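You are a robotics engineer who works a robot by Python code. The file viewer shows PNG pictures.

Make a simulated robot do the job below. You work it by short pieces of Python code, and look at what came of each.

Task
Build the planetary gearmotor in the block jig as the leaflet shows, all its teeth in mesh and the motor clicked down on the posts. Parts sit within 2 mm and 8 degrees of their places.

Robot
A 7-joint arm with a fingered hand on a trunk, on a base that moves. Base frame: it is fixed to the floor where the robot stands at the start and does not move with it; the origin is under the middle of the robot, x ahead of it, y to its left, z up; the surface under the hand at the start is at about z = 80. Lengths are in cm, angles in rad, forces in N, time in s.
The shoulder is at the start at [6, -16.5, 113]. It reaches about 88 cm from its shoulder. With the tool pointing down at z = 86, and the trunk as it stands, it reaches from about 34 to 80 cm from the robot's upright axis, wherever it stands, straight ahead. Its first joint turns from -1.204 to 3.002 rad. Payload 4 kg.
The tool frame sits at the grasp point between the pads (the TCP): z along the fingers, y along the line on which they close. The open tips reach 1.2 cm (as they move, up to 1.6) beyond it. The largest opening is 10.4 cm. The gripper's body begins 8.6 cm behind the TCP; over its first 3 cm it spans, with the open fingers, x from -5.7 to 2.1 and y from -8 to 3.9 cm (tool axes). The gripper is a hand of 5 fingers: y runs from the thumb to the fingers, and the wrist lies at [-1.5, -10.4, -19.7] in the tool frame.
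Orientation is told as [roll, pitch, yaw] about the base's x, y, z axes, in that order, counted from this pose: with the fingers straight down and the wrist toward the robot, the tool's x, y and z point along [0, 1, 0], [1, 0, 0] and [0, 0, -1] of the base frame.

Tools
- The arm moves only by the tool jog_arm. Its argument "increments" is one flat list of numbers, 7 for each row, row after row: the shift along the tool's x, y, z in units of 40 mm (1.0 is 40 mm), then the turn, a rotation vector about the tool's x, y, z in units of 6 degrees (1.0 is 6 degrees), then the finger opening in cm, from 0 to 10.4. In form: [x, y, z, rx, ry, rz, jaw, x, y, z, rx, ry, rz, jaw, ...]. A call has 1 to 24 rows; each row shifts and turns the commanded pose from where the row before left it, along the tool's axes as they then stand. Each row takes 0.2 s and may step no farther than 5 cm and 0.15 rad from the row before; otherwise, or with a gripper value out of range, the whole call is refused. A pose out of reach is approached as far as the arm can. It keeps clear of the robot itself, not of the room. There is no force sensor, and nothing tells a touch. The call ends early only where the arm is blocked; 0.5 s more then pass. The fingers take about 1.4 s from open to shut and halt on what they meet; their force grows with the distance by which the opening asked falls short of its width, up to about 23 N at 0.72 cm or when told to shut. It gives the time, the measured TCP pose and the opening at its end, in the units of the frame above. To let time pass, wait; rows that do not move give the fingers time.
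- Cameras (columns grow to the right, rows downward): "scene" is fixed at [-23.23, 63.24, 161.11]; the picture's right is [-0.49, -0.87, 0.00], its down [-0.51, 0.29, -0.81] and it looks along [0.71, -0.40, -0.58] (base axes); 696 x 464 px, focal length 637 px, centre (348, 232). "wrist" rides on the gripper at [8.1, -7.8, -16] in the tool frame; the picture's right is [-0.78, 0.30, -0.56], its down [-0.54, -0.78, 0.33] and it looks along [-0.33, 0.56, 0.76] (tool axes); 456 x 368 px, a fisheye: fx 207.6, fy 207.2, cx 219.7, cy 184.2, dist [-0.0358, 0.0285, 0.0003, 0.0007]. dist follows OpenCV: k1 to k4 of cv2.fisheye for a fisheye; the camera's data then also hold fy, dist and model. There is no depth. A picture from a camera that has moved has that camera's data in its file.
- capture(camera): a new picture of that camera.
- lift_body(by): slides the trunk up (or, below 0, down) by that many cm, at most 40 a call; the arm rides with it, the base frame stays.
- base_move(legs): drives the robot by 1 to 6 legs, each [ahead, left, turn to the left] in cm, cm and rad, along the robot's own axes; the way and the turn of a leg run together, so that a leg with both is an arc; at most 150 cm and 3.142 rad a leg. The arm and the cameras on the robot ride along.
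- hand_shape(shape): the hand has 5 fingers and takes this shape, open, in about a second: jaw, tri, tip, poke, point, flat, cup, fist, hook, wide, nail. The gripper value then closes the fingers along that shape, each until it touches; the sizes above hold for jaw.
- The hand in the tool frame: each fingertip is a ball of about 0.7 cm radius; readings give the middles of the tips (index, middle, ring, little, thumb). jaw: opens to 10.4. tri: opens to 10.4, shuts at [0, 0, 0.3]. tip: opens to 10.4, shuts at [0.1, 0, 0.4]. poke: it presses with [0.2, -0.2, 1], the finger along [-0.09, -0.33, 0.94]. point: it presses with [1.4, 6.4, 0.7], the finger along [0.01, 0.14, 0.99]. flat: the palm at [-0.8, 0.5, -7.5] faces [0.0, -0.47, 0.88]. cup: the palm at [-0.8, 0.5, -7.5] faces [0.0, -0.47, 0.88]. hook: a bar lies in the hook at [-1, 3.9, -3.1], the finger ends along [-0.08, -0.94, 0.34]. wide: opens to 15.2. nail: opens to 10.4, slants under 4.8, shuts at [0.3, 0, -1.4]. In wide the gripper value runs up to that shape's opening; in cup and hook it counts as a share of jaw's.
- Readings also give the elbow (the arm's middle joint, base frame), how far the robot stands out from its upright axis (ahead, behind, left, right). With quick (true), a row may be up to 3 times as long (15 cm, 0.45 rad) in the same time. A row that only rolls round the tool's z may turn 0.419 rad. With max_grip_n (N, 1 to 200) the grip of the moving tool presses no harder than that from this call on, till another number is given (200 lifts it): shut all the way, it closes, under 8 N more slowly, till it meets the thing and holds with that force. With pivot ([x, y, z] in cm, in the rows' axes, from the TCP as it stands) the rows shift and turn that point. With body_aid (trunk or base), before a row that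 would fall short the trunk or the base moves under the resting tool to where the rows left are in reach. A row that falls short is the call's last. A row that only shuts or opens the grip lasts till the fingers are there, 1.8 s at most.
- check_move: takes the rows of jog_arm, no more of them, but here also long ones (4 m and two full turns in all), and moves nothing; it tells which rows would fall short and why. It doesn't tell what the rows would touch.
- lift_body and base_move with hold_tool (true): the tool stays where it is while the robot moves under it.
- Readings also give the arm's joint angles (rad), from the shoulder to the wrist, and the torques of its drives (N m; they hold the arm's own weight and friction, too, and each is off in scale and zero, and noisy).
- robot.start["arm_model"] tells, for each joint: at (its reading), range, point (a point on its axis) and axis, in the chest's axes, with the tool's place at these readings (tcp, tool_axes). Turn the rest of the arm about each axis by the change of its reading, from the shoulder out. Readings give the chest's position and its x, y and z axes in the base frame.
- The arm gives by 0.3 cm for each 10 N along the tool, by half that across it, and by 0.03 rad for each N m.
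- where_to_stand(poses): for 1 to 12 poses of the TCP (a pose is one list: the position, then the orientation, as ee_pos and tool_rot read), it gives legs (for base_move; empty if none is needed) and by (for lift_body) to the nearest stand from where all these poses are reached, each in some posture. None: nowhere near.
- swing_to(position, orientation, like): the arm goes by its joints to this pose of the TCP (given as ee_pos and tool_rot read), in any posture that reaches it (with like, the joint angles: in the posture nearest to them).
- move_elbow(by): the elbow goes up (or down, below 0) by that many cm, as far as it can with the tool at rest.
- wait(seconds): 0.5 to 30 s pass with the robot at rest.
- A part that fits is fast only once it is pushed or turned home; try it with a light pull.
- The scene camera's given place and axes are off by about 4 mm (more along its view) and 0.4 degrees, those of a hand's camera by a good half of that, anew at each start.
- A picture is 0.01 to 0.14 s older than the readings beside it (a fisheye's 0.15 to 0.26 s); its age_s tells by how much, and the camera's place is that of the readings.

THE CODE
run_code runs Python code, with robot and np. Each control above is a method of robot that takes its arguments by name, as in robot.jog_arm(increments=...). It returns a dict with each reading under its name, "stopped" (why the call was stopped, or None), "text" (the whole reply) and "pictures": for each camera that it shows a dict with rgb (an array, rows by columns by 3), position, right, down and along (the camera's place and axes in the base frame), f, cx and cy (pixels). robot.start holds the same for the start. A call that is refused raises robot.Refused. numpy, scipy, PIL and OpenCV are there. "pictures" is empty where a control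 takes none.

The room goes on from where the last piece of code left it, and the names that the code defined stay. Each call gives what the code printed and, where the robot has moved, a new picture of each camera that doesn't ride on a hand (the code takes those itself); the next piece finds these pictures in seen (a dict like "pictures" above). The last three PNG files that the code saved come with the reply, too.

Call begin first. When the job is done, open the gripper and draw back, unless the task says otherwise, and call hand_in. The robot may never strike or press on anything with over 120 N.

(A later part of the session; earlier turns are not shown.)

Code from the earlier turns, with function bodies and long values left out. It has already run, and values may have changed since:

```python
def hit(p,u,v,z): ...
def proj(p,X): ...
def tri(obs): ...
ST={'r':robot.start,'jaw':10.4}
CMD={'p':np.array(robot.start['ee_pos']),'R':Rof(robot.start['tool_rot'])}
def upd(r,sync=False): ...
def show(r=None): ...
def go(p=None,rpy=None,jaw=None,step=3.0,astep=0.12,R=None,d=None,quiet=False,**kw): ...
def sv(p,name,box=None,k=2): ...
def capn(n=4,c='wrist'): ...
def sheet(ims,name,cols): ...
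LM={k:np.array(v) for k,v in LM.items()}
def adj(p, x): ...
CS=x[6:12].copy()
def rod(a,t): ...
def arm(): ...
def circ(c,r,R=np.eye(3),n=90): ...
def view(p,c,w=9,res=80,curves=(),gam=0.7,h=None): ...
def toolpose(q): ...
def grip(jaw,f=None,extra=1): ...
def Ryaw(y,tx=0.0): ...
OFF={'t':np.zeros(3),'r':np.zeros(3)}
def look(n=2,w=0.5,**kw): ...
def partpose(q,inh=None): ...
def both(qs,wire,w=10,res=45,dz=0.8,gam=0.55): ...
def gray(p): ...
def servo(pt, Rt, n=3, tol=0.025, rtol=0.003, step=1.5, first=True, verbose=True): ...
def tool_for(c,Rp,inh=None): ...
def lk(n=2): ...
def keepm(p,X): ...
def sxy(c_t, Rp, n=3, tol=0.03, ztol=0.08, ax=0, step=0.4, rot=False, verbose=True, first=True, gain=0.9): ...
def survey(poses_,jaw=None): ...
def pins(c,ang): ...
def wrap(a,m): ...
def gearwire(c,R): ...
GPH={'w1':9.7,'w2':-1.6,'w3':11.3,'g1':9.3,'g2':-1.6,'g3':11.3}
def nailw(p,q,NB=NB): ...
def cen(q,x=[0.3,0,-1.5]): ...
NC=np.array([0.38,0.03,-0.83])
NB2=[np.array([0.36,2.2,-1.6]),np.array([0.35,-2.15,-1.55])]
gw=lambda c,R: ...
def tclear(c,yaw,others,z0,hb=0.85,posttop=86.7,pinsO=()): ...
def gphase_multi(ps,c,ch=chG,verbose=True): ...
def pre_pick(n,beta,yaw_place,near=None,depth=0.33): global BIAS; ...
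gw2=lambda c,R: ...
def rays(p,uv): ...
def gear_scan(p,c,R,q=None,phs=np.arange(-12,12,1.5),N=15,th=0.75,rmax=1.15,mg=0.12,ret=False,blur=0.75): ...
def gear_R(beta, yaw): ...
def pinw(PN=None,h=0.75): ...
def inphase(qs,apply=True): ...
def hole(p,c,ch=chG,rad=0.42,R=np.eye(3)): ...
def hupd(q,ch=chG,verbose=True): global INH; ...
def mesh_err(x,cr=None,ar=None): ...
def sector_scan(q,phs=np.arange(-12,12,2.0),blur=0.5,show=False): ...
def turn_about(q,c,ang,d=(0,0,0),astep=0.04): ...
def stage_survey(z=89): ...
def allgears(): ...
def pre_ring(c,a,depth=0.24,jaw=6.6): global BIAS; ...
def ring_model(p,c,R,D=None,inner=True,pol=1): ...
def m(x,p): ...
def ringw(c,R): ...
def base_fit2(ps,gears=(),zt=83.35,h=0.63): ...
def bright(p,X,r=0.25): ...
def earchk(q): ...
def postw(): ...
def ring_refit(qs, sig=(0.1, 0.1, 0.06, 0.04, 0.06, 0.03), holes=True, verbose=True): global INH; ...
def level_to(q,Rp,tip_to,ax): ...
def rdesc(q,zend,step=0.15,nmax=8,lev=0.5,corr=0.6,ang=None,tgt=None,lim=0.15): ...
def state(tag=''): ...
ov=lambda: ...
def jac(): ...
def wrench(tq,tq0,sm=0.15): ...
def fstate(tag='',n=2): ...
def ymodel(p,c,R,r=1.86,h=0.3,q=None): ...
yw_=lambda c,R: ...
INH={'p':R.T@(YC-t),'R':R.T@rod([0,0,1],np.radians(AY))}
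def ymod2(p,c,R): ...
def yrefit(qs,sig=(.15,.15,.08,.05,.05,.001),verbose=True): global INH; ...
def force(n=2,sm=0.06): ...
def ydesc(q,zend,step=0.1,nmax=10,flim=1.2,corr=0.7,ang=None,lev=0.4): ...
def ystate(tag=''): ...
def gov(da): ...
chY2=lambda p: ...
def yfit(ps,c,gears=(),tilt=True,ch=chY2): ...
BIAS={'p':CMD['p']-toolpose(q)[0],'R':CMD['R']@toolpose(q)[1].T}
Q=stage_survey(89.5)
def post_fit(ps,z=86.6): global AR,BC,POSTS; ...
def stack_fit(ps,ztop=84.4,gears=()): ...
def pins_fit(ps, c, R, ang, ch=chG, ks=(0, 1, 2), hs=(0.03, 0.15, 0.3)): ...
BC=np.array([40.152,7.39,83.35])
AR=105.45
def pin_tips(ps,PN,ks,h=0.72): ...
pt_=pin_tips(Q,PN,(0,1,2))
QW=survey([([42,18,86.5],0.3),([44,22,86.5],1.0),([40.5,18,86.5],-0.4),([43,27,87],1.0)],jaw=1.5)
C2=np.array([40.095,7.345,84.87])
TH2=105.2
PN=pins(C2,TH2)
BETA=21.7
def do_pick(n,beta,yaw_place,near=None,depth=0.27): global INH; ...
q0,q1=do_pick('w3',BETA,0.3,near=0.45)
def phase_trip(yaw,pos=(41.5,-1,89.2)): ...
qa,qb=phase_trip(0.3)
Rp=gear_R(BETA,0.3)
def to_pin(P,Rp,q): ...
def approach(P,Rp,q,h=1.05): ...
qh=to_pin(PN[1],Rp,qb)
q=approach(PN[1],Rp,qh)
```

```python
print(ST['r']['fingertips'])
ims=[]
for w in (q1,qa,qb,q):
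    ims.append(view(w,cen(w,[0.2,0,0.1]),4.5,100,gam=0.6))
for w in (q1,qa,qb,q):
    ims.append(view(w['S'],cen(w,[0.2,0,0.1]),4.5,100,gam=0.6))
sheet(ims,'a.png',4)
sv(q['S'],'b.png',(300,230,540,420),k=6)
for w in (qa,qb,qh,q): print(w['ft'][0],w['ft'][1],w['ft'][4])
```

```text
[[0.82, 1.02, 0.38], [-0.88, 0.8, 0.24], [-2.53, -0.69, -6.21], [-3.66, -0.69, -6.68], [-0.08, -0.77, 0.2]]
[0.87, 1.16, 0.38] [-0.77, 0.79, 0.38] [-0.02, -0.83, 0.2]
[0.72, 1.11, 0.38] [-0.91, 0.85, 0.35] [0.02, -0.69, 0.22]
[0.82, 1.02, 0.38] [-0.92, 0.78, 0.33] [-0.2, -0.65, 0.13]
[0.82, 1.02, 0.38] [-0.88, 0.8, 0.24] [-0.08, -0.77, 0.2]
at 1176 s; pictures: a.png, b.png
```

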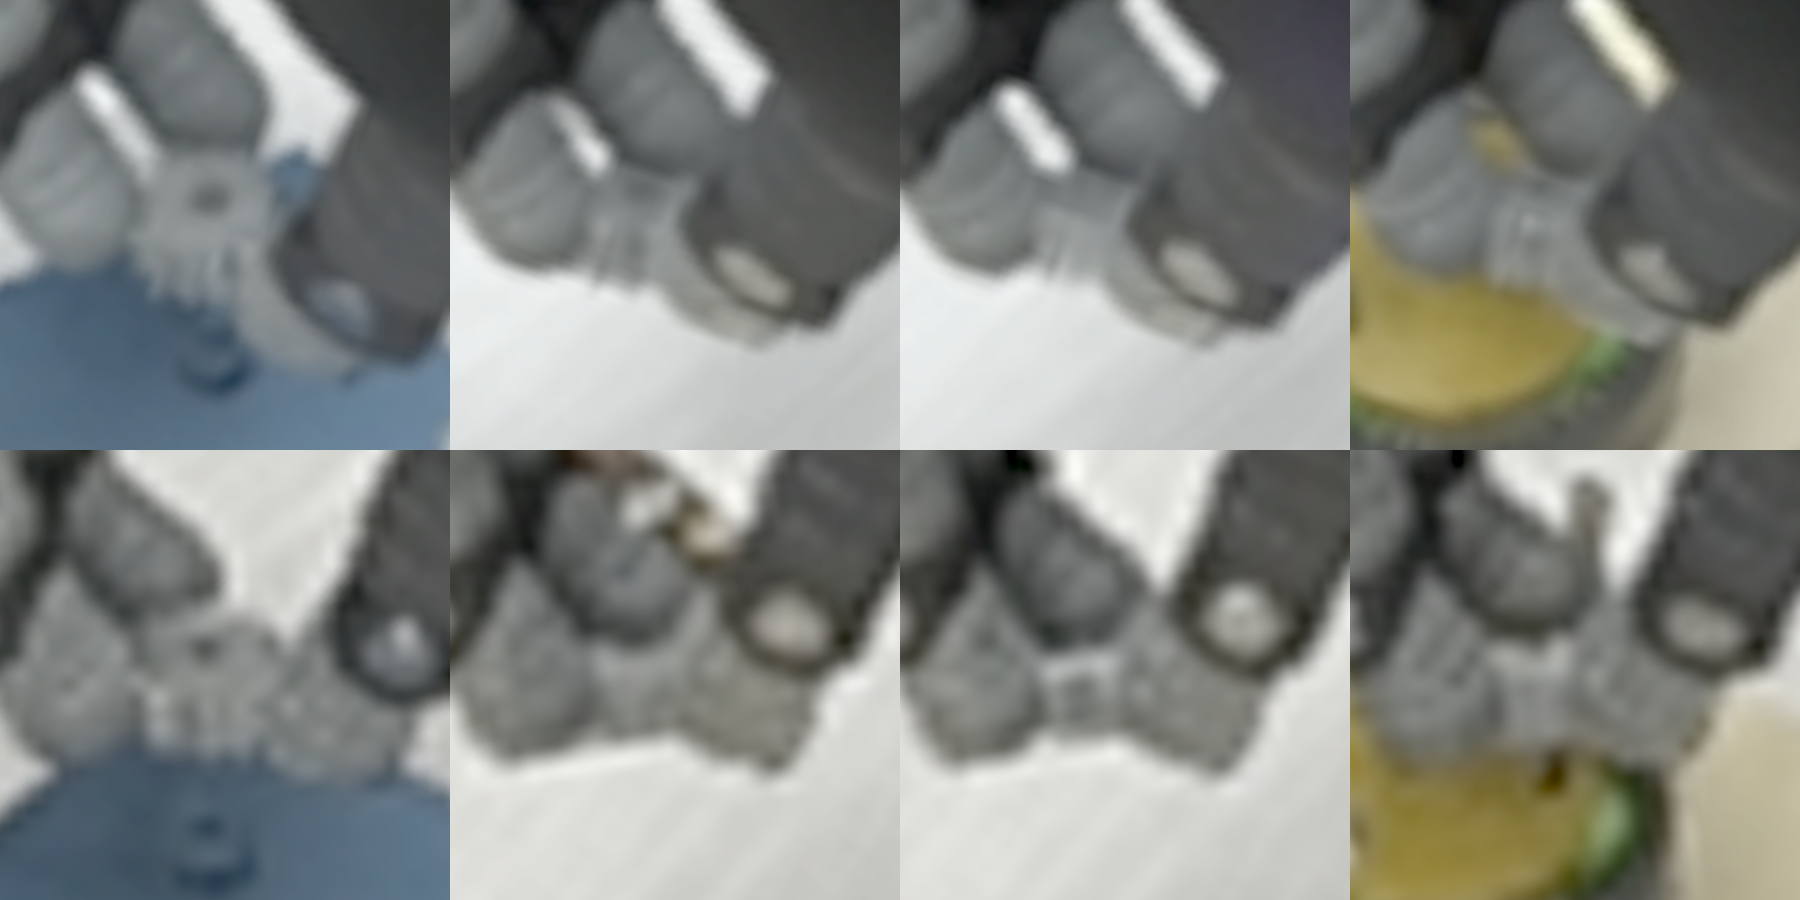

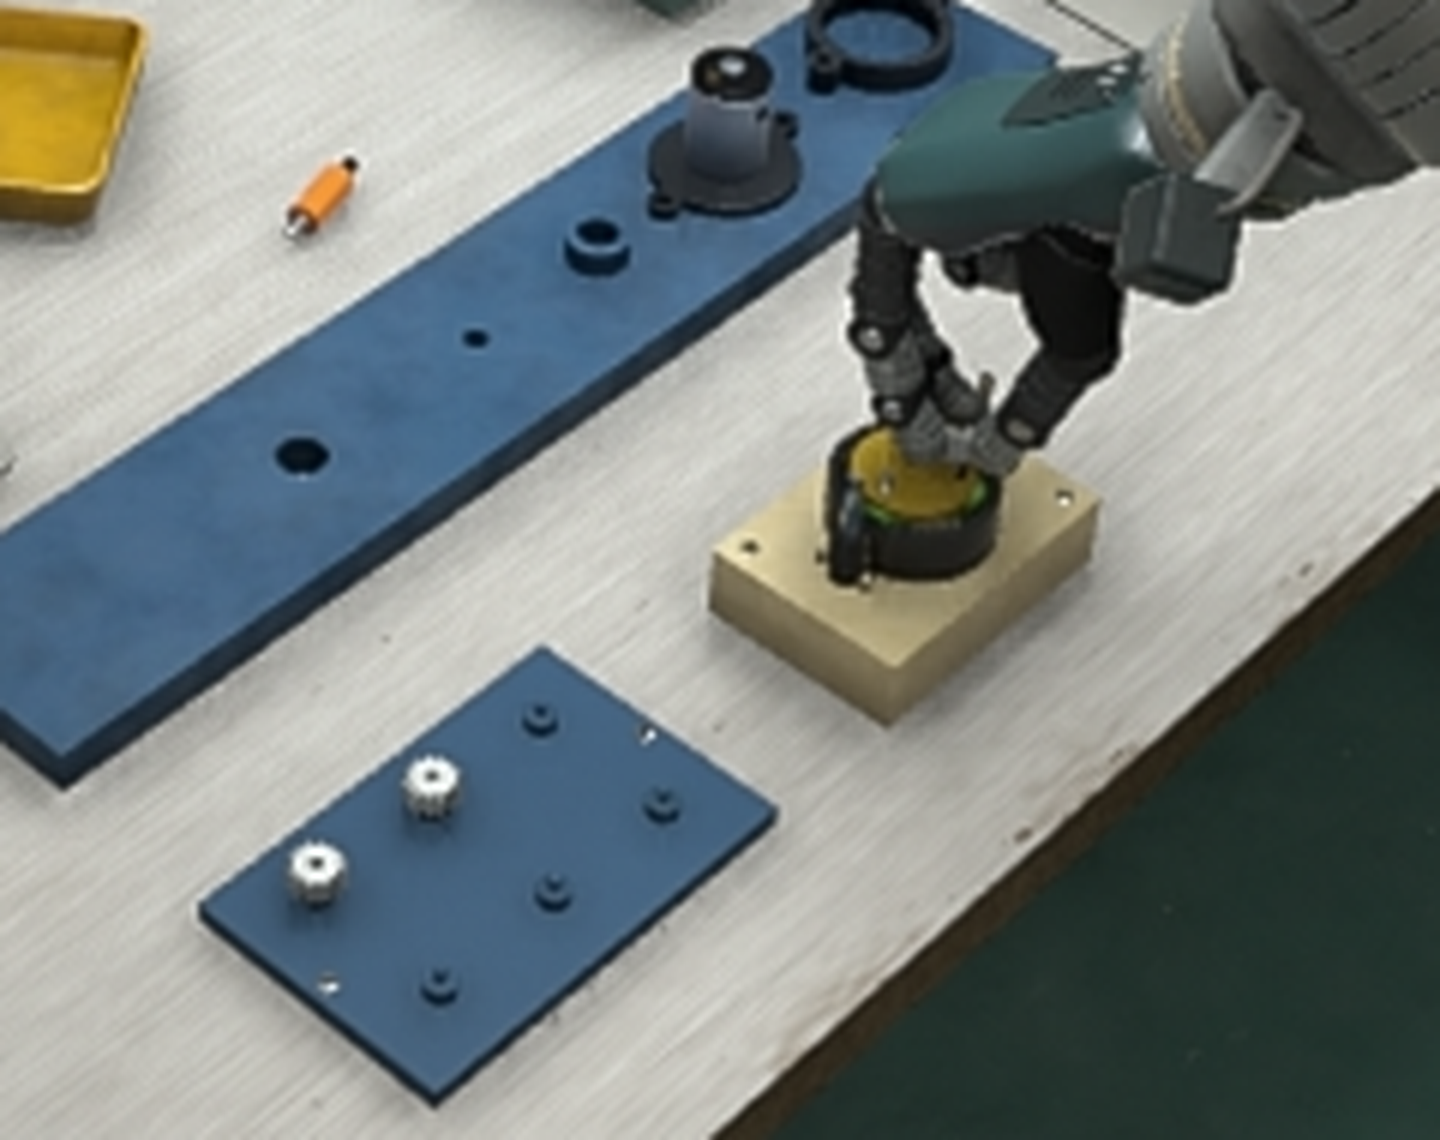

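```python
go(d=[0,0,2.2],step=0.6,quiet=True);go([44.5,-2.5,89],step=1.2,quiet=True);go([44.5,-2.5,83.2],R=Ryaw(0.9),step=1.0,astep=0.06,quiet=True)
qa=lk(6);print(ST['r']['width'],ST['r']['fingertips'],toolpose(qa)[0])
S=[qa['S']]
for i in range(3): upd(robot.wait(seconds=1.0));S.append(adj(capn(3,'scene'),CS))
for s in S: yfit([s],C2,tilt=False)
sheet([view(p,cen(qa,[0.2,0,0.1]),5,130,gam=0.6) for p in (qa,qa['S'])]+[view(p,C2,7,93,[circ(C2,1.86)]+pinw(),gam=0.7)[:650,:650] for p in (qa,S[-1])],'a.png',2)
```

```text
0.39 [[0.86, 1.0, 0.41], [-0.87, 0.64, 0.31], [-2.47, -0.51, -6.37], [-3.6, -0.66, -6.87], [-0.01, -0.79, 0.31]] [45.18893501 -2.57429053 81.21968481]
fit n 67 med 0.145 x [40.215, 7.449, 84.899, 0.0, 0.0, 1.85] sd [0.183, 0.162, 0.222, 0.001, 0.001, 0.01]
fit n 67 med 0.146 x [40.223, 7.451, 84.896, 0.0, 0.0, 1.847] sd [0.183, 0.162, 0.222, 0.001, 0.001, 0.01]
fit n 67 med 0.158 x [40.215, 7.451, 84.903, 0.0, 0.0, 1.851] sd [0.183, 0.162, 0.222, 0.001, 0.001, 0.01]
fit n 67 med 0.139 x [40.206, 7.452, 84.907, 0.0, 0.0, 1.855] sd [0.183, 0.162, 0.222, 0.001, 0.001, 0.01]
at 1186 s; pictures: scene, a.png
```

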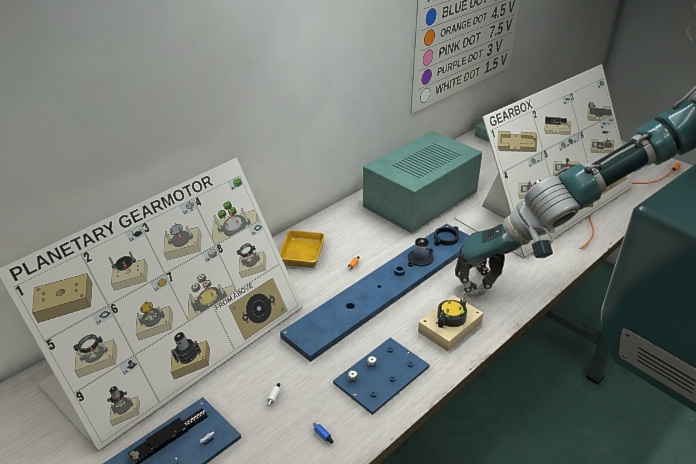

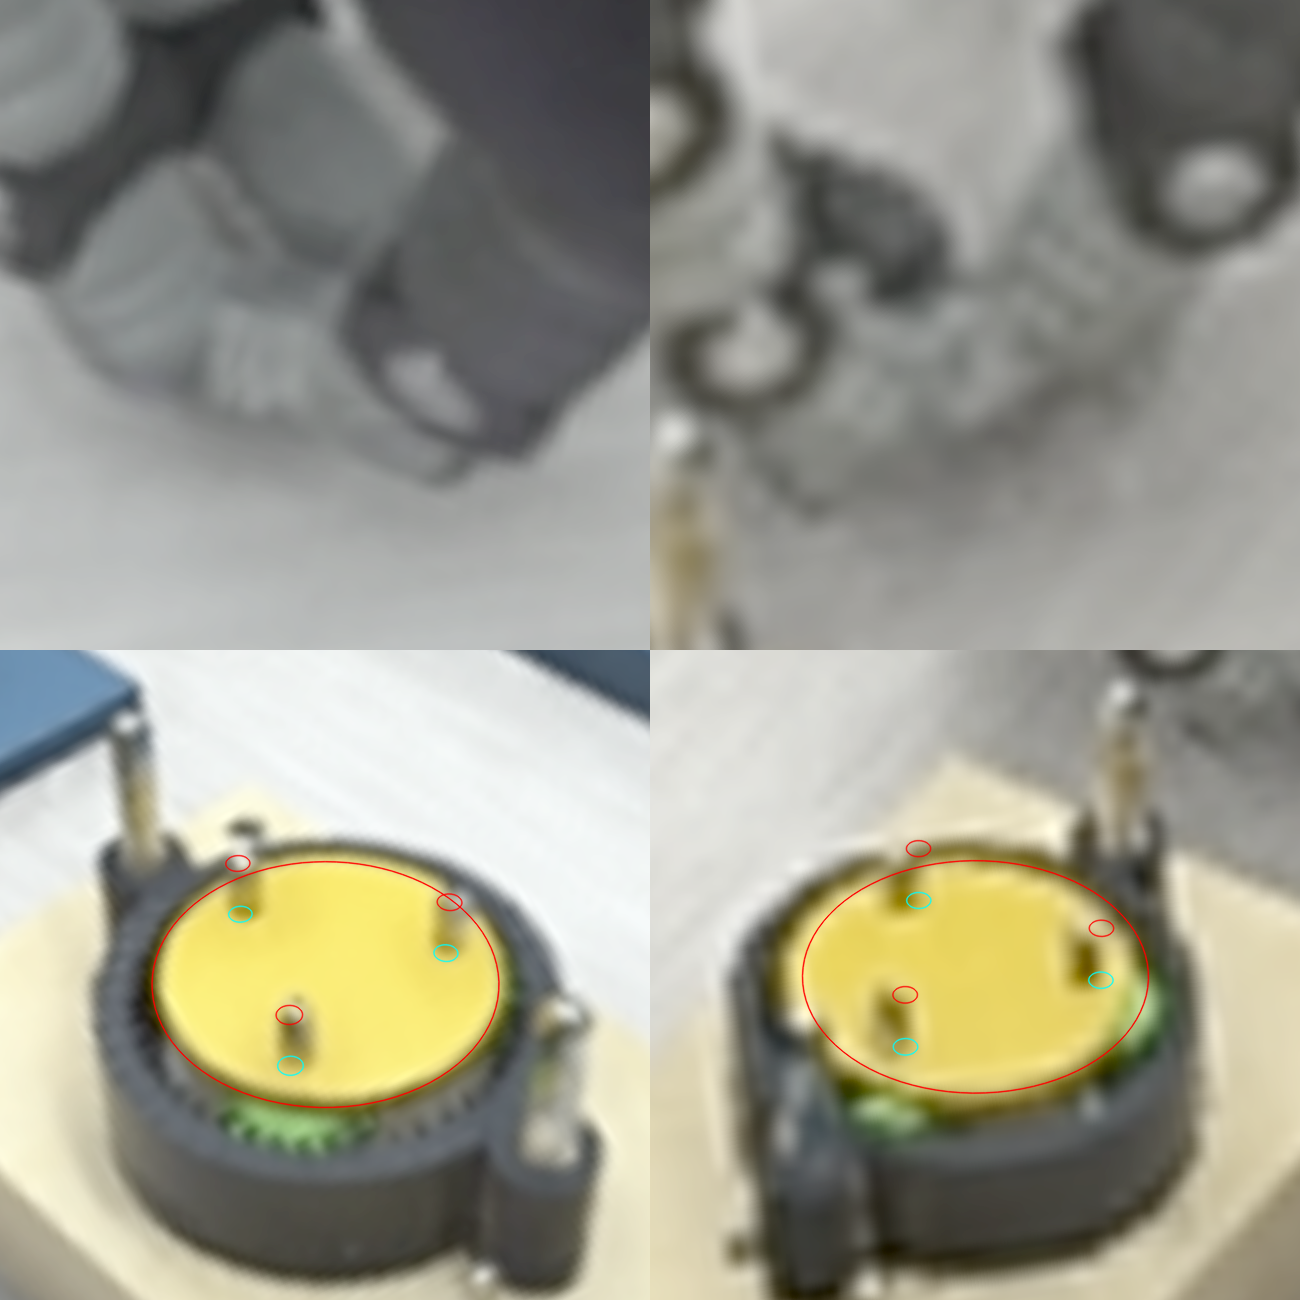

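```python
show();arm();print(ST['r']['text'][:1500]);print(qa['dx'],OFF)
for w in (q1,qb,qh,q,qa): print(w['ee'],toolpose(w)[0].round(2))
```

```text
t 1185.5 pos [45.06, -2.67, 81.41] rot [-0.006, 0.001, 0.895] w 0.37 stop None | cmd [44.5 -2.5 83.2] [0.  0.  0.9]
q [1.363, 1.094, -2.012, 2.068, 0.649, -0.541, 0.773] elbow [30.29, -37.74, 116.99] wrist [ 39.4 -11.6 101.1] clear leaflet/wall [16.7 46.8]
time_s: 1185.5
ee_pos: [45.06, -2.67, 81.41]
tool_rot: [-0.006, 0.001, 0.895]
width: 0.37
shape: tri
fingertips: [[0.86, 1.0, 0.41], [-0.87, 0.64, 0.31], [-2.47, -0.51, -6.37], [-3.6, -0.66, -6.87], [0.02, -0.78, 0.38]]
joint angles: [1.363, 1.094, -2.012, 2.068, 0.649, -0.541, 0.773]
joint torques: [7.62, 1.65, 3.19, 1.69, -0.17, 0.36, 0.13]
elbow: [30.29, -37.74, 116.99]
trunk travel left (down, up): [-70.8, 20.2]
robot x, y, heading: [-1.4, 2.67, 0.212]
stands out: [49.8, 24.0, 24.0, 53.7]
chest position: [-0.81, 2.09, 121.19]
chest axes: [[0.979, 0.2039, -0.0012], [-0.2039, 0.979, 0.0032], [0.0018, -0.0029, 1.0]]
[ 0.02220642 -0.01010532 -0.01804436 -0.00067118  0.00026279  0.0005155 ] {'t': array([0., 0., 0.]), 'r': array([0., 0., 0.])}
[39.83 20.09 83.92] [39.99 20.1  83.93]
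[41.87 -1.99 87.06] [41.88 -2.07 86.98]
[38.98  6.24 88.61] [39.08  6.18 88.59]
[38.91  6.3  86.61] [39.08  6.25 86.62]
[45.05 -2.66 81.38] [45.19 -2.57 81.22]
at 1186 s; pictures: none, as the robot has not moved
```

```python
CMD['p']=toolpose(qa)[0]+[0,0,0.0]
_go0=go
def go(p=None,rpy=None,jaw=None,step=3.0,astep=0.12,R=None,d=None,quiet=False,**kw):
    off=CMD['p']-np.array(ST['r']['ee_pos'])
    if p is not None and (np.abs(off[:2]).max()>0.9 or abs(off[2])>0.9): print('WARNING pose offset',off.round(2))
    if p is not None and off[2]>0.9 and p[2]>CMD['p'][2]-0.1: raise RuntimeError('pose offset '+str(off))
    return _go0(p,rpy,jaw,step,astep,R,d,quiet,**kw)
def resync():
    q=look(2,0.5);CMD['p']=toolpose(q)[0].copy();BIAS['p']=np.zeros(3);return q
go(d=[0,0,0.3],step=0.1,quiet=True);q=look(2);print(toolpose(q)[0],ST['r']['joint torques'],ST['r']['width'])
for j in (0.9,1.4,2.0,2.8): grip(j,None,1)
q0=lk(3)
go(d=[0,0,1.5],step=0.5,quiet=True);go(d=[0,0,3],quiet=True);resync();q=lk(4);show()
sheet([view(p,cen(q0,[0.2,0,0.6]),8,80,gam=0.8) for p in (q0,q0['S'],q,q['S'])],'a.png',2)
```

```text
[45.14790892 -2.59213226 81.37166938] [9.25, 2.23, 5.02, 2.4, -0.39, 0.51, 0.11] 0.31
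w 0.78 [[0.93, 1.32, 0.41], [-0.9, 1.07, 0.42], [-2.5, -0.46, -6.27], [-3.74, -0.61, -6.8], [-0.02, -0.92, 0.4]] None
w 1.49 [[0.96, 1.42, 0.38], [-0.9, 1.4, 0.38], [-2.54, -0.69, -5.69], [-3.54, -0.82, -6.34], [-0.02, -1.49, 0.38]] None
w 2.0 [[0.96, 1.69, 0.37], [-0.93, 1.64, 0.38], [-2.53, -0.67, -5.62], [-3.59, -0.8, -6.14], [0.02, -1.83, 0.32]] None
w 2.76 [[0.91, 2.08, 0.36], [-0.9, 2.07, 0.48], [-2.53, -0.67, -5.62], [-3.59, -0.8, -6.14], [-0.12, -2.18, 0.37]] None
t 1194.2 pos [44.95, -2.58, 85.97] rot [-0.002, 0.005, 0.892] w 2.76 stop None | cmd [45.08 -2.56 85.97] [0.  0.  0.9]
at 1194 s; pictures: scene, a.png
```

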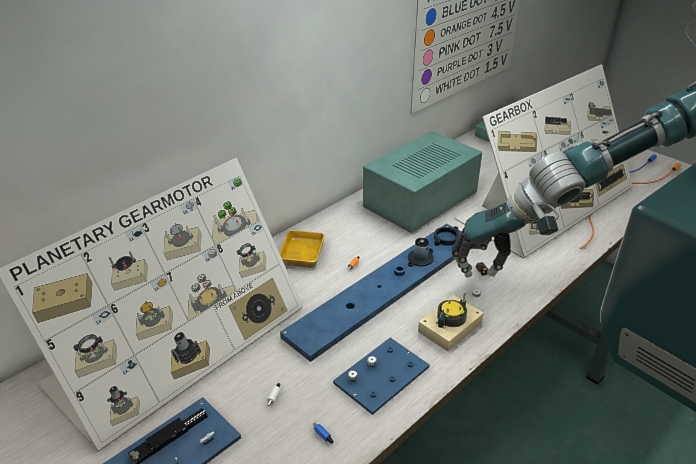

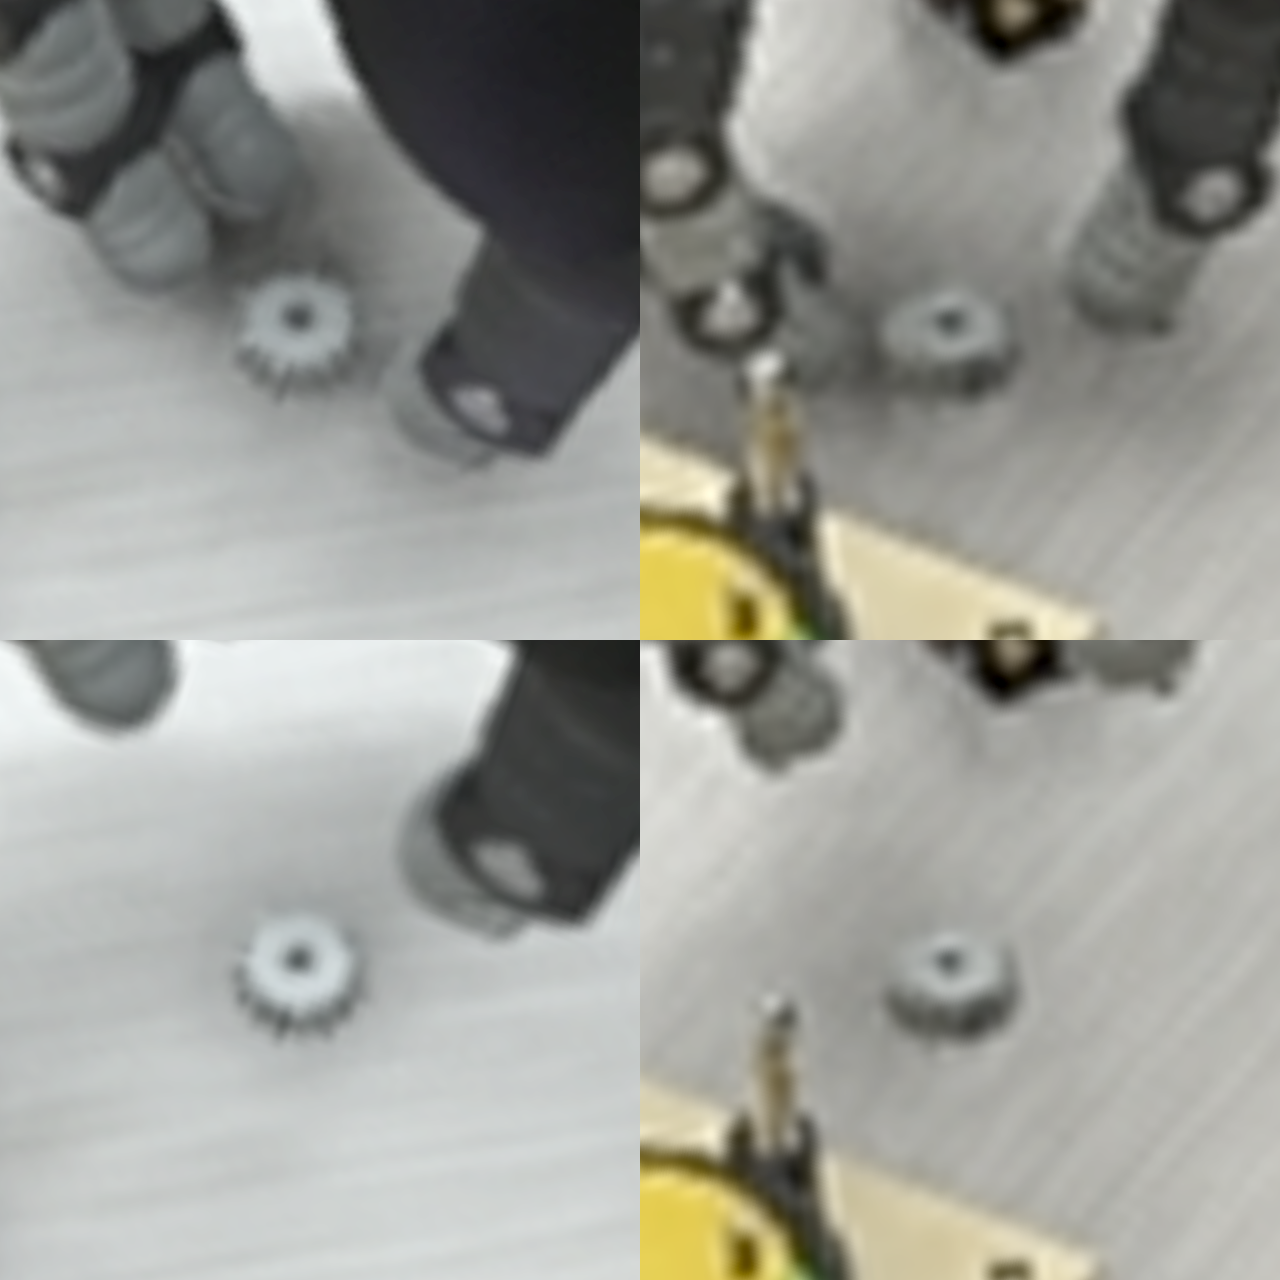

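```python
GW=tri([(p,*proj(p,hole(p,np.array([45.1,-2.2,80.93]),gray)[0])) for p in (q,q['S'])])[0];print(GW)
go(d=[0,0,3.2],quiet=True);grip(1.5,None,2)
Q=stage_survey(88.8);QJ=Q
cp,ap=post_fit(Q);xs=stack_fit(Q);x=yfit(Q+[Q[3]['S']],np.array([40.22,7.45,84.88]));C2=np.r_[x[:2],84.87];PN=pins(C2,105.2);pt_=pin_tips(Q,PN,(0,1,2))
sheet([view(p,BC+[0,0,1.5],8,85,[circ(C2,1.86)]+pinw(),gam=0.9) for p in Q],'a.png',2)
go([44,-2,89],R=Ryaw(0.9),quiet=True);upd(robot.hand_shape(shape='nail'));ST['jaw']=10.4;grip(2.8,5,3);show();resync()
```

```text
[44.90513108 -2.21426126 80.9178801 ]
w 1.27 [[0.91, 1.43, 0.35], [-0.82, 1.44, 0.38], [-2.53, -0.67, -5.62], [-3.59, -0.8, -6.14], [-0.02, -1.43, 0.34]] None
posts [40.242  7.309 86.6  ] 106.54 6.402
fit n 208 med 0.136 x [40.19, 7.411, 2.605, 84.439] sd [0.006, 0.004, 0.005, 0.028]
fit n 354 med 0.112 x [40.257, 7.447, 84.845, 0.02, 0.034, 1.874] sd [0.004, 0.003, 0.011, 0.007, 0.007, 0.003]
pin 0 [39.865  8.749 84.87 ] spread [0.013 0.012] r 1.36 ang 106.7
pin 1 [39.268  6.43  84.87 ] spread [0.034 0.085] r 1.419 ang 105.8
pin 2 [41.552  7.167 84.87 ] spread [0.024 0.09 ] r 1.325 ang 107.8
w 2.75 [[0.19, 2.09, -1.3], [-0.84, -0.4, -4.76], [-2.56, -0.66, -5.46], [-3.59, -0.8, -6.14], [0.19, -2.09, -1.41]] None
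t 1211.3 pos [43.81, -1.98, 88.89] rot [-0.004, 0.011, 0.886] w 2.75 stop None | cmd [44. -2. 89.] [0.  0.  0.9]
at 1212 s; pictures: scene, a.png
```

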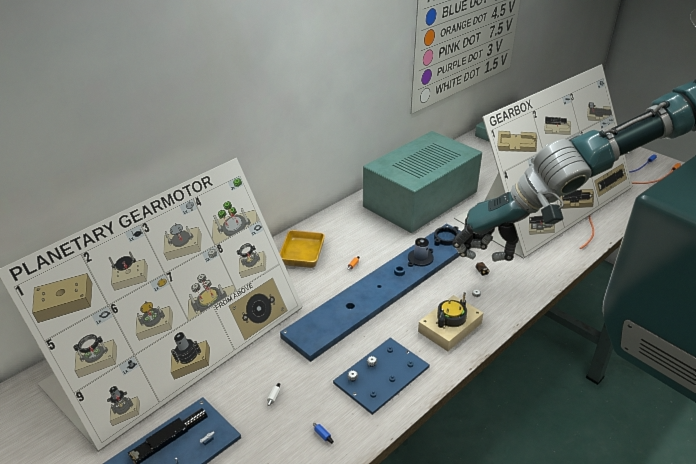

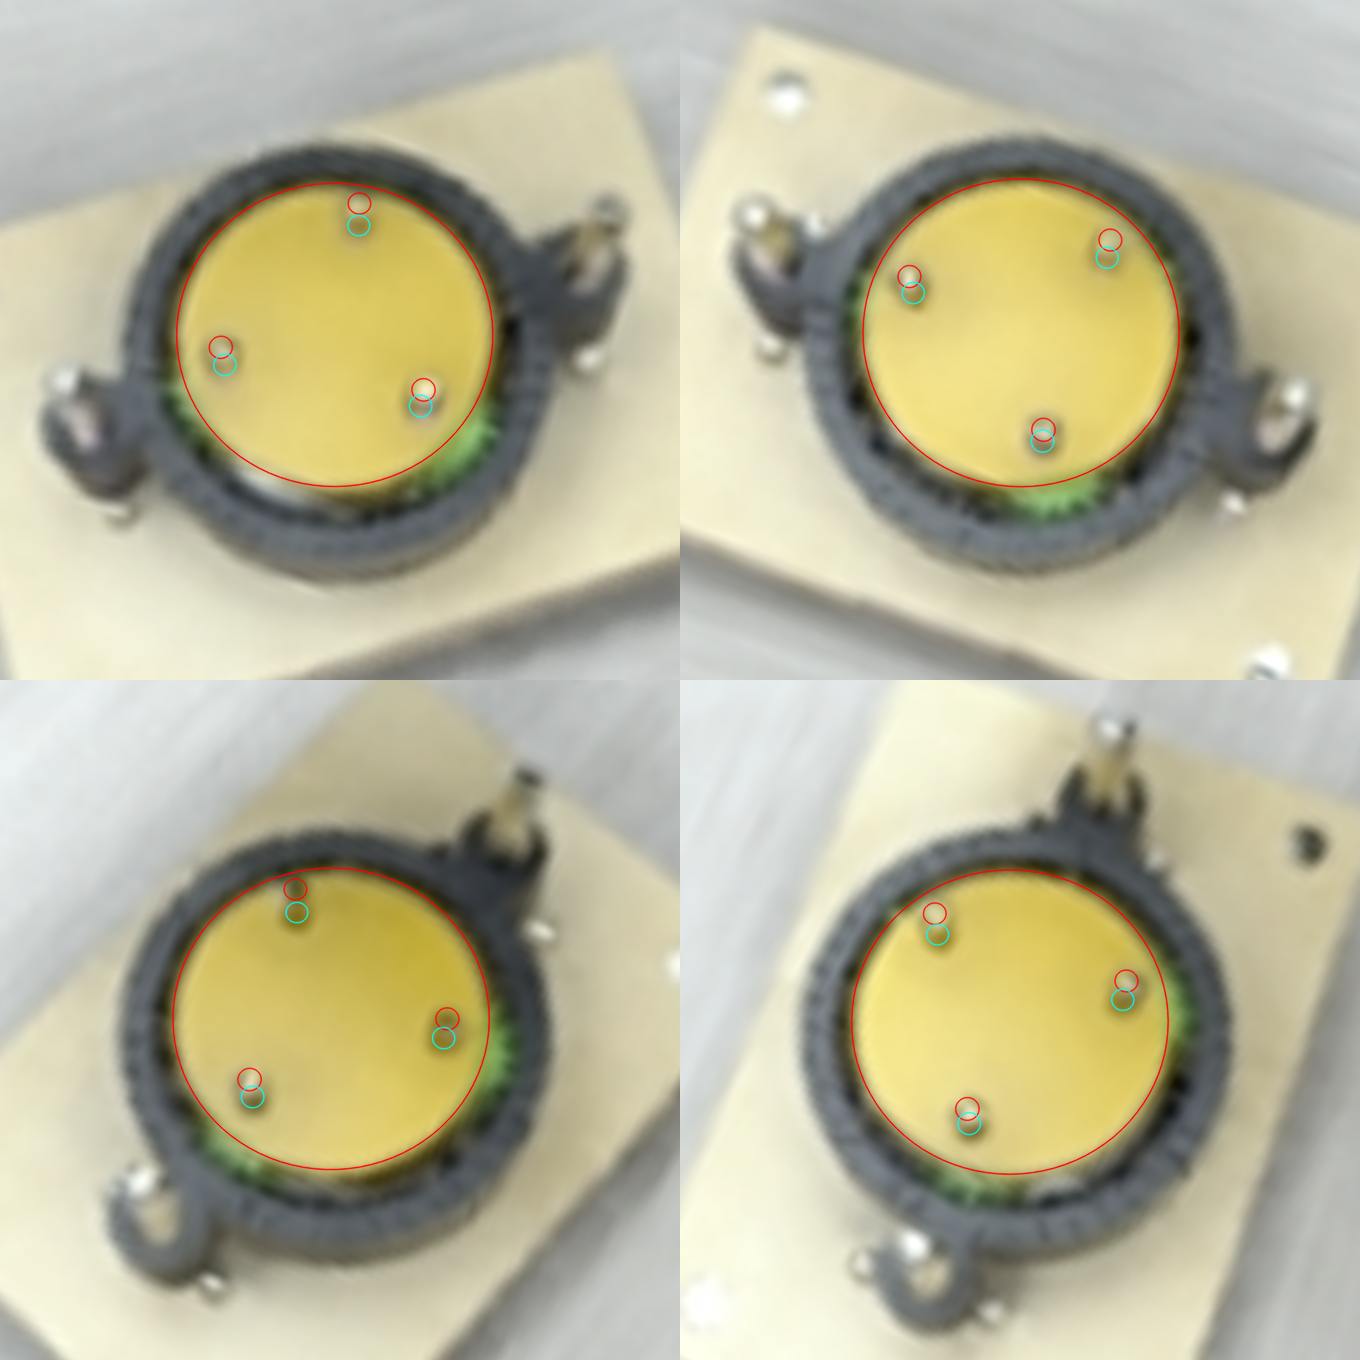

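```python
TH2=106.0;PN=pins(C2,TH2);BC=np.array([40.19,7.41,83.35]);AR=105.8;POSTS=[BC+s*3.1*np.array([np.cos(np.radians(AR)),np.sin(np.radians(AR)),0]) for s in (1,-1)]
BETA=(106+12-2.8*(106-AR))%24;print(BETA)
Q=survey([([47.5,-3,85],0.9),([46.5,-4.5,85.5],0.3)])
GW=np.array([44.905,-2.214,80.93]);H=[hole(p,GW,gray)[0] for p in Q];print(np.round(H,3));GW=np.mean(H,0)
ph=[gear_scan(p,GW,np.eye(3),blur=0.5) for p in Q];print(np.round(ph,3));phw=np.degrees(np.angle(sum(a[1]*np.exp(15j*np.radians(a[0])) for a in ph)))/15;gphase_multi(Q,GW,gray)
yplace=0.8;dl=wrap(BETA-phw,24);yp=yplace-np.radians(dl);print('pick yaw',yp)
Rn=Ryaw(yp);T0=np.array([GW[0],GW[1],80.24])
go(T0+[0,0,3]-Rn@NC,R=Rn,step=1.5,quiet=True);q=look(2);BIAS={'p':CMD['p']-toolpose(q)[0],'R':CMD['R']@toolpose(q)[1].T};arm()
q=servo(T0+[0,0,1.0]-Rn@NC,Rn,n=2,tol=0.06,rtol=0.01,step=0.8)
free=np.mean([upd(robot.wait(seconds=0.5))['joint torques'] for i in range(2)],0)
for dz in (0.45,0.4,0.2,0.1,0.1,0.1,0.1):
    e=T0-cen(q,NC);go(d=[e[0]*0.7,e[1]*0.7,-dz],quiet=True);w=force(1);q=look(1,0)
    print((cen(q,NC)-T0).round(3),'cmd-z',round(CMD['p'][2]-toolpose(q)[0][2],2),w[:3].round(1))
    if w[2]>1.2: break
q=lk(3);print(hole(q,GW,gray)[0])
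sheet([view(p,GW,7,100,nailw(p,q,NB2)+[circ(GW,0.85),np.array([cen(q,NC)])],gam=0.7) for p in (q,q['S'])],'a.png',2)
```

```text
21.439999999999998
[[44.858 -2.214 80.93 ]
 [44.876 -2.227 80.93 ]]
[[-3.749  0.128  0.932]
 [-4.446  0.113  0.931]]
    [-5.  -3.3] [3.3 3.3] -> -4.2
pick yaw 0.7735592762505656
q [1.347, 1.107, -1.972, 2.129, 0.562, -0.66, 0.955] elbow [29.82, -37.99, 116.41] wrist [ 38.1 -10.7 102.4] clear leaflet/wall [18.3 47.6]
  err [-0.033 -0.104  0.024] [-0.0025 -0.0002 -0.0005]
  err [0.    0.016 0.086] [-0.0025 -0.0003 -0.0004]
  err [ 0.065 -0.01  -0.074] [-0.0025 -0.0004 -0.0002]
[ 0.028 -0.043  0.608] cmd-z 0.02 [-0.1  0.8 -0.6]
[0.026 0.071 0.194] cmd-z 0.03 [ 0.1  0.4 -0.5]
[-0.013 -0.051 -0.087] cmd-z 0.11 [-0.3 -0.   0.2]
[-0.01  -0.041 -0.07 ] cmd-z -0.01 [-0.3  0.3 -0.3]
[ 0.007 -0.054 -0.124] cmd-z -0.05 [-0.5 -0.4  1.3]
[44.87410689 -2.21027092 80.93      ]
at 1227 s; pictures: scene, a.png
```

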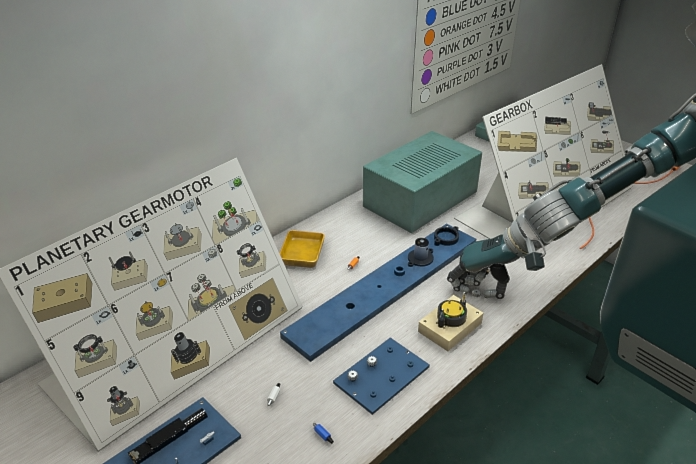

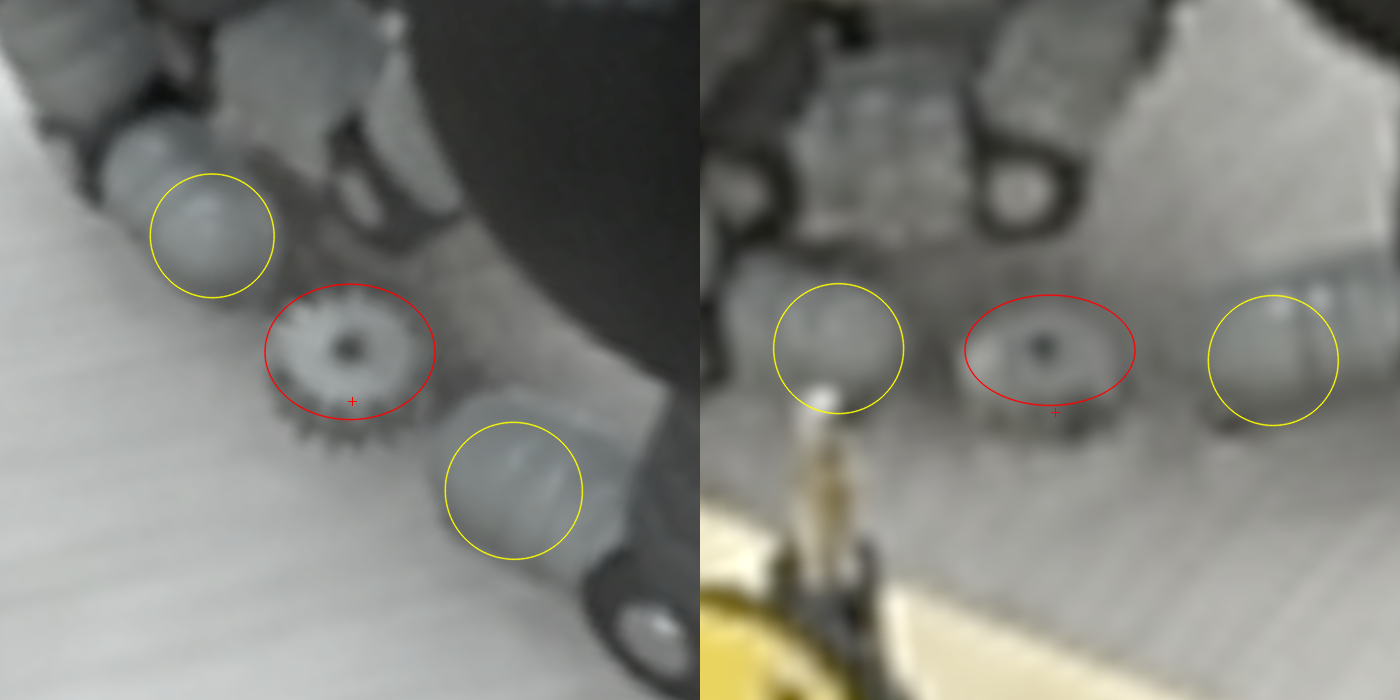

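```python
go(d=[0.02,0.03,-0.07],quiet=True);w=force(1);q=look(1,0);print((cen(q,NC)-T0).round(3),w[:3].round(1))
grip(0,5,3);q0=lk(4);q0['fi']=(0,);h=hole(q0,GW,gray);print(h)
t,R=toolpose(q0);INH={'p':R.T@(h[0]-t),'R':R.T@rod([0,0,1],np.radians(phw))};print(INH['p'])
go(d=[0,0,0.9],step=0.9,quiet=True);go(d=[0,0,1.0],step=0.9,quiet=True);q1=lk(6);hupd(q1,gray);print(ST['r']['width'],ST['r']['fingertips'][::4])
X=tri([(p,*proj(p,hole(p,partpose(q1)[0],gray)[0])) for p in (q1,q1['S'])])[0];print('stereo',(X-partpose(q1)[0]).round(3))
sheet(both([q0,q1],gw2,w=5,res=110,dz=0,gam=0.7),'a.png',2)
```

```text
[ 0.012  0.042 -0.17 ] [-0.7 -0.2  2.9]
w 1.33 [[0.36, 1.16, -1.34], [-0.91, -0.38, -4.96], [-2.51, -0.74, -5.73], [-3.61, -0.76, -6.49], [0.31, -1.49, -1.41]] None
(array([44.8832661 , -2.23653662, 80.93      ]), np.float64(69.44463724027925), np.float64(4.189312090749105))
[ 0.36864022 -0.02267498 -1.68615866]
  inh [ 0.407 -0.042 -1.686] 70.1 2.8
1.13 [[0.31, 1.17, -1.24], [0.31, -1.49, -1.41]]
stereo [ 0.091  0.    -0.1  ]
at 1232 s; pictures: scene, a.png
```

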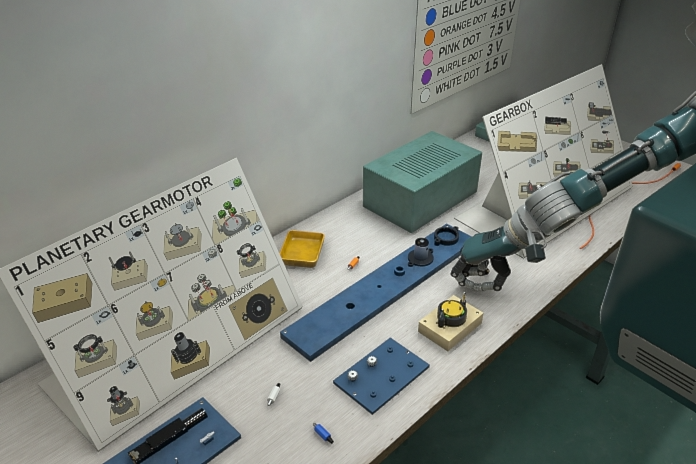

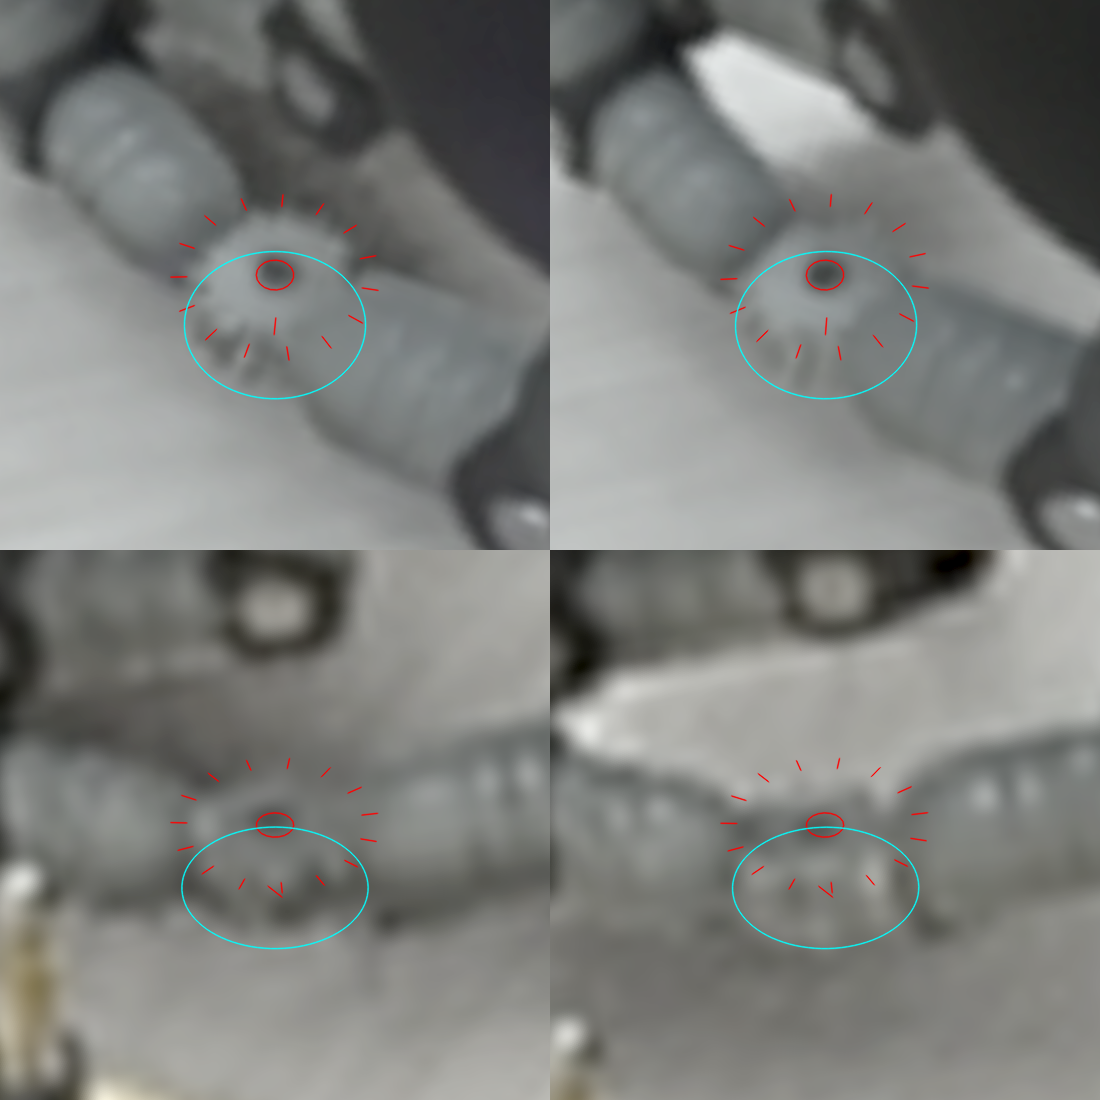

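```python
import inspect
show()
print(INH)
```

```text
t 1231.7 pos [45.01, -2.62, 81.01] rot [-0.007, 0.003, 0.773] w 1.13 stop None | cmd [45.21 -2.45 81.06] [-0.001 -0.003  0.781]
{'p': array([ 0.40737734, -0.04206296, -1.68636508]), 'R': array([[-7.47825717e-01,  6.63888246e-01,  3.01550648e-03],
       [ 6.63895074e-01,  7.47819106e-01,  3.14888379e-03],
       [-1.64546421e-04,  4.35679618e-03, -9.99990496e-01]])}
at 1232 s; pictures: none, as the robot has not moved
```

```python
q=lk(6);print(partpose(q))
sheet(both([q],gw2,w=5,res=110,dz=-0.3)+both([q],None,w=5,res=110,dz=-0.3),'a.png',2)
```

```text
(array([44.8188313 , -2.28967666, 82.72918803]), array([[ 0.99743824,  0.07150854, -0.00186907],
       [-0.07147928,  0.99736149,  0.0126792 ],
       [ 0.00277081, -0.01251312,  0.99991787]]))
at 1232 s; pictures: scene, a.png
```

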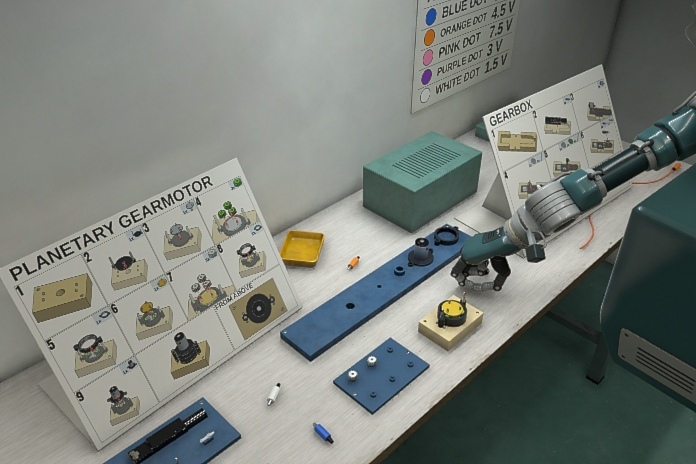

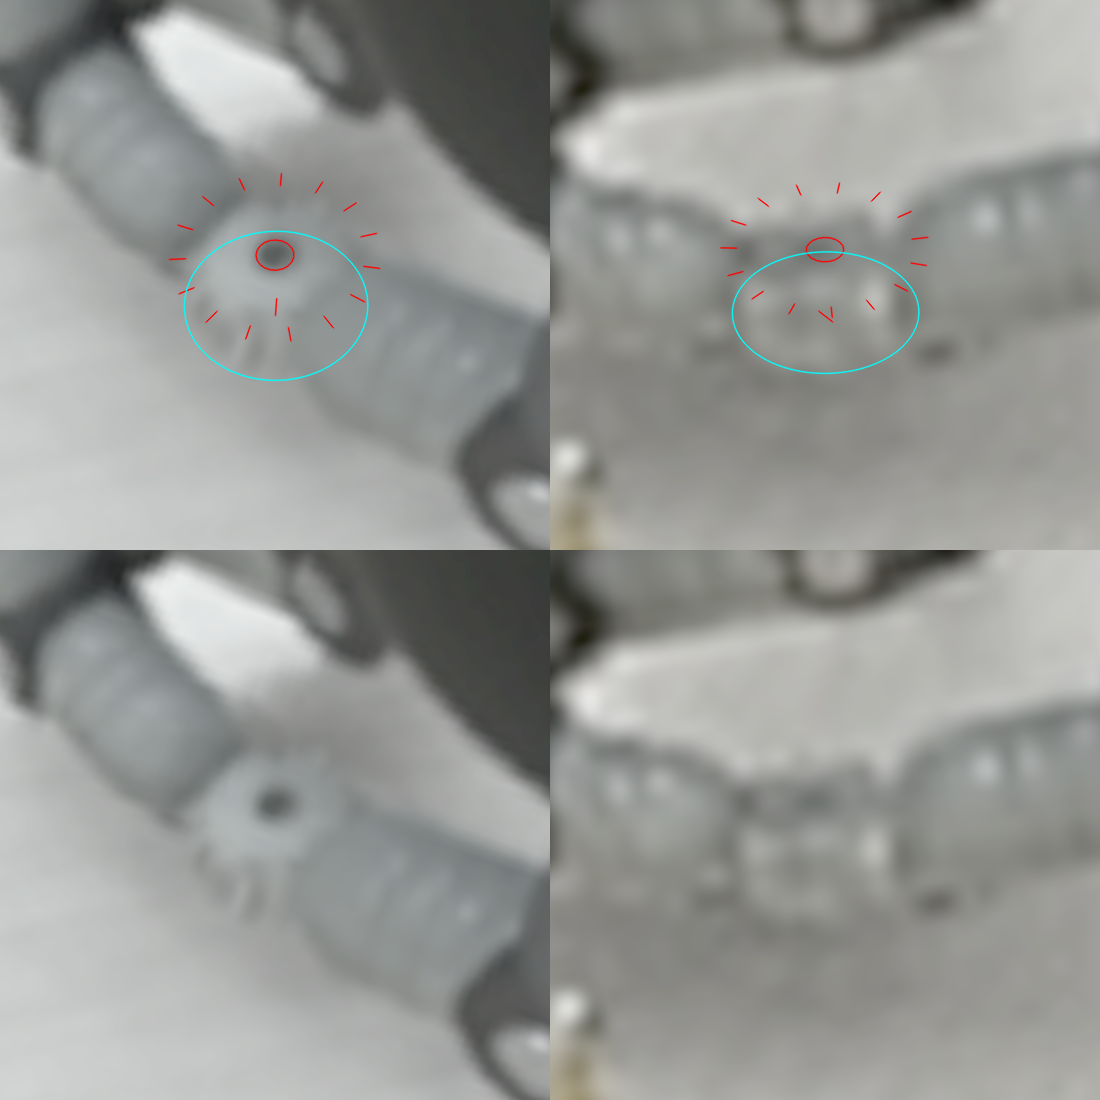

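```python
print({k:np.round(v,2) for k,v in LM.items()})
S=q['S']
for uv in [(283,333),(311,358),(455,222),(480,238),(350,305),(398,270),(422,255),(447,233)]:
    print(uv,hit(S,*uv,81.72).round(1))
arm()
```

```text
{'w1': array([37.74, 29.03, 82.21]), 'w2': array([38.88, 24.69, 82.21]), 'w3': array([40.06, 20.36, 82.21]), 'g1': array([33.25, 27.8 , 82.21]), 'g2': array([34.44, 23.47, 82.21]), 'g3': array([35.63, 19.18, 82.21]), 'jig': array([40.18,  7.44, 82.74]), 'yel': array([52.87, 19.77, 82.81])}
(283, 333) [52.1 34.9 81.7]
(311, 358) [44.5 33.2 81.7]
(455, 222) [ 64.5 -11.9  81.7]
(480, 238) [ 57.2 -12.9  81.7]
(350, 305) [52.6 21.1 81.7]
(398, 270) [56.8  7.9 81.7]
(422, 255) [58.4  1.  81.7]
(447, 233) [62.1 -7.9 81.7]
q [1.297, 1.093, -1.951, 2.1, 0.524, -0.644, 0.958] elbow [30.0, -37.7, 115.61] wrist [ 38.2 -10.6 101.1] clear leaflet/wall [17.8 47.5]
at 1232 s; pictures: none, as the robot has not moved
```

```python
go(d=[0,0,5.5],step=0.8,quiet=True);show()
go([52.3,13.5,86.5],step=1.5,quiet=True);go(d=[0,0,-3.2],step=0.8,quiet=True);show()
q=lk(8);hupd(q);print(partpose(q),ST['r']['fingertips'])
sheet(both([q],gw2,w=5,res=110,dz=-0.3)+both([q],None,w=5,res=110,dz=-0.3),'a.png',2)
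```

```text
t 1234.0 pos [44.94, -2.53, 86.77] rot [-0.007, 0.003, 0.773] w 1.13 stop None | cmd [45.21 -2.45 86.56] [-0.001 -0.003  0.781]
t 1238.1 pos [52.2, 13.41, 83.4] rot [-0.001, 0.0, 0.773] w 1.13 stop None | cmd [52.3 13.5 83.3] [-0.001 -0.003  0.781]
  inh [ 0.344 -0.061 -1.686] 60.5 2.6
(array([51.99797945, 13.71810913, 84.93085245]), array([[ 0.99743874,  0.07149629, -0.00206061],
       [-0.07148045,  0.99741785,  0.00694093],
       [ 0.00255154, -0.00677586,  0.99997379]])) [[0.34, 1.22, -1.43], [-0.87, -0.33, -5.67], [-2.55, -0.43, -6.31], [-3.55, -0.56, -7.0], [0.2, -1.48, -1.53]]
at 1239 s; pictures: scene, a.png
```

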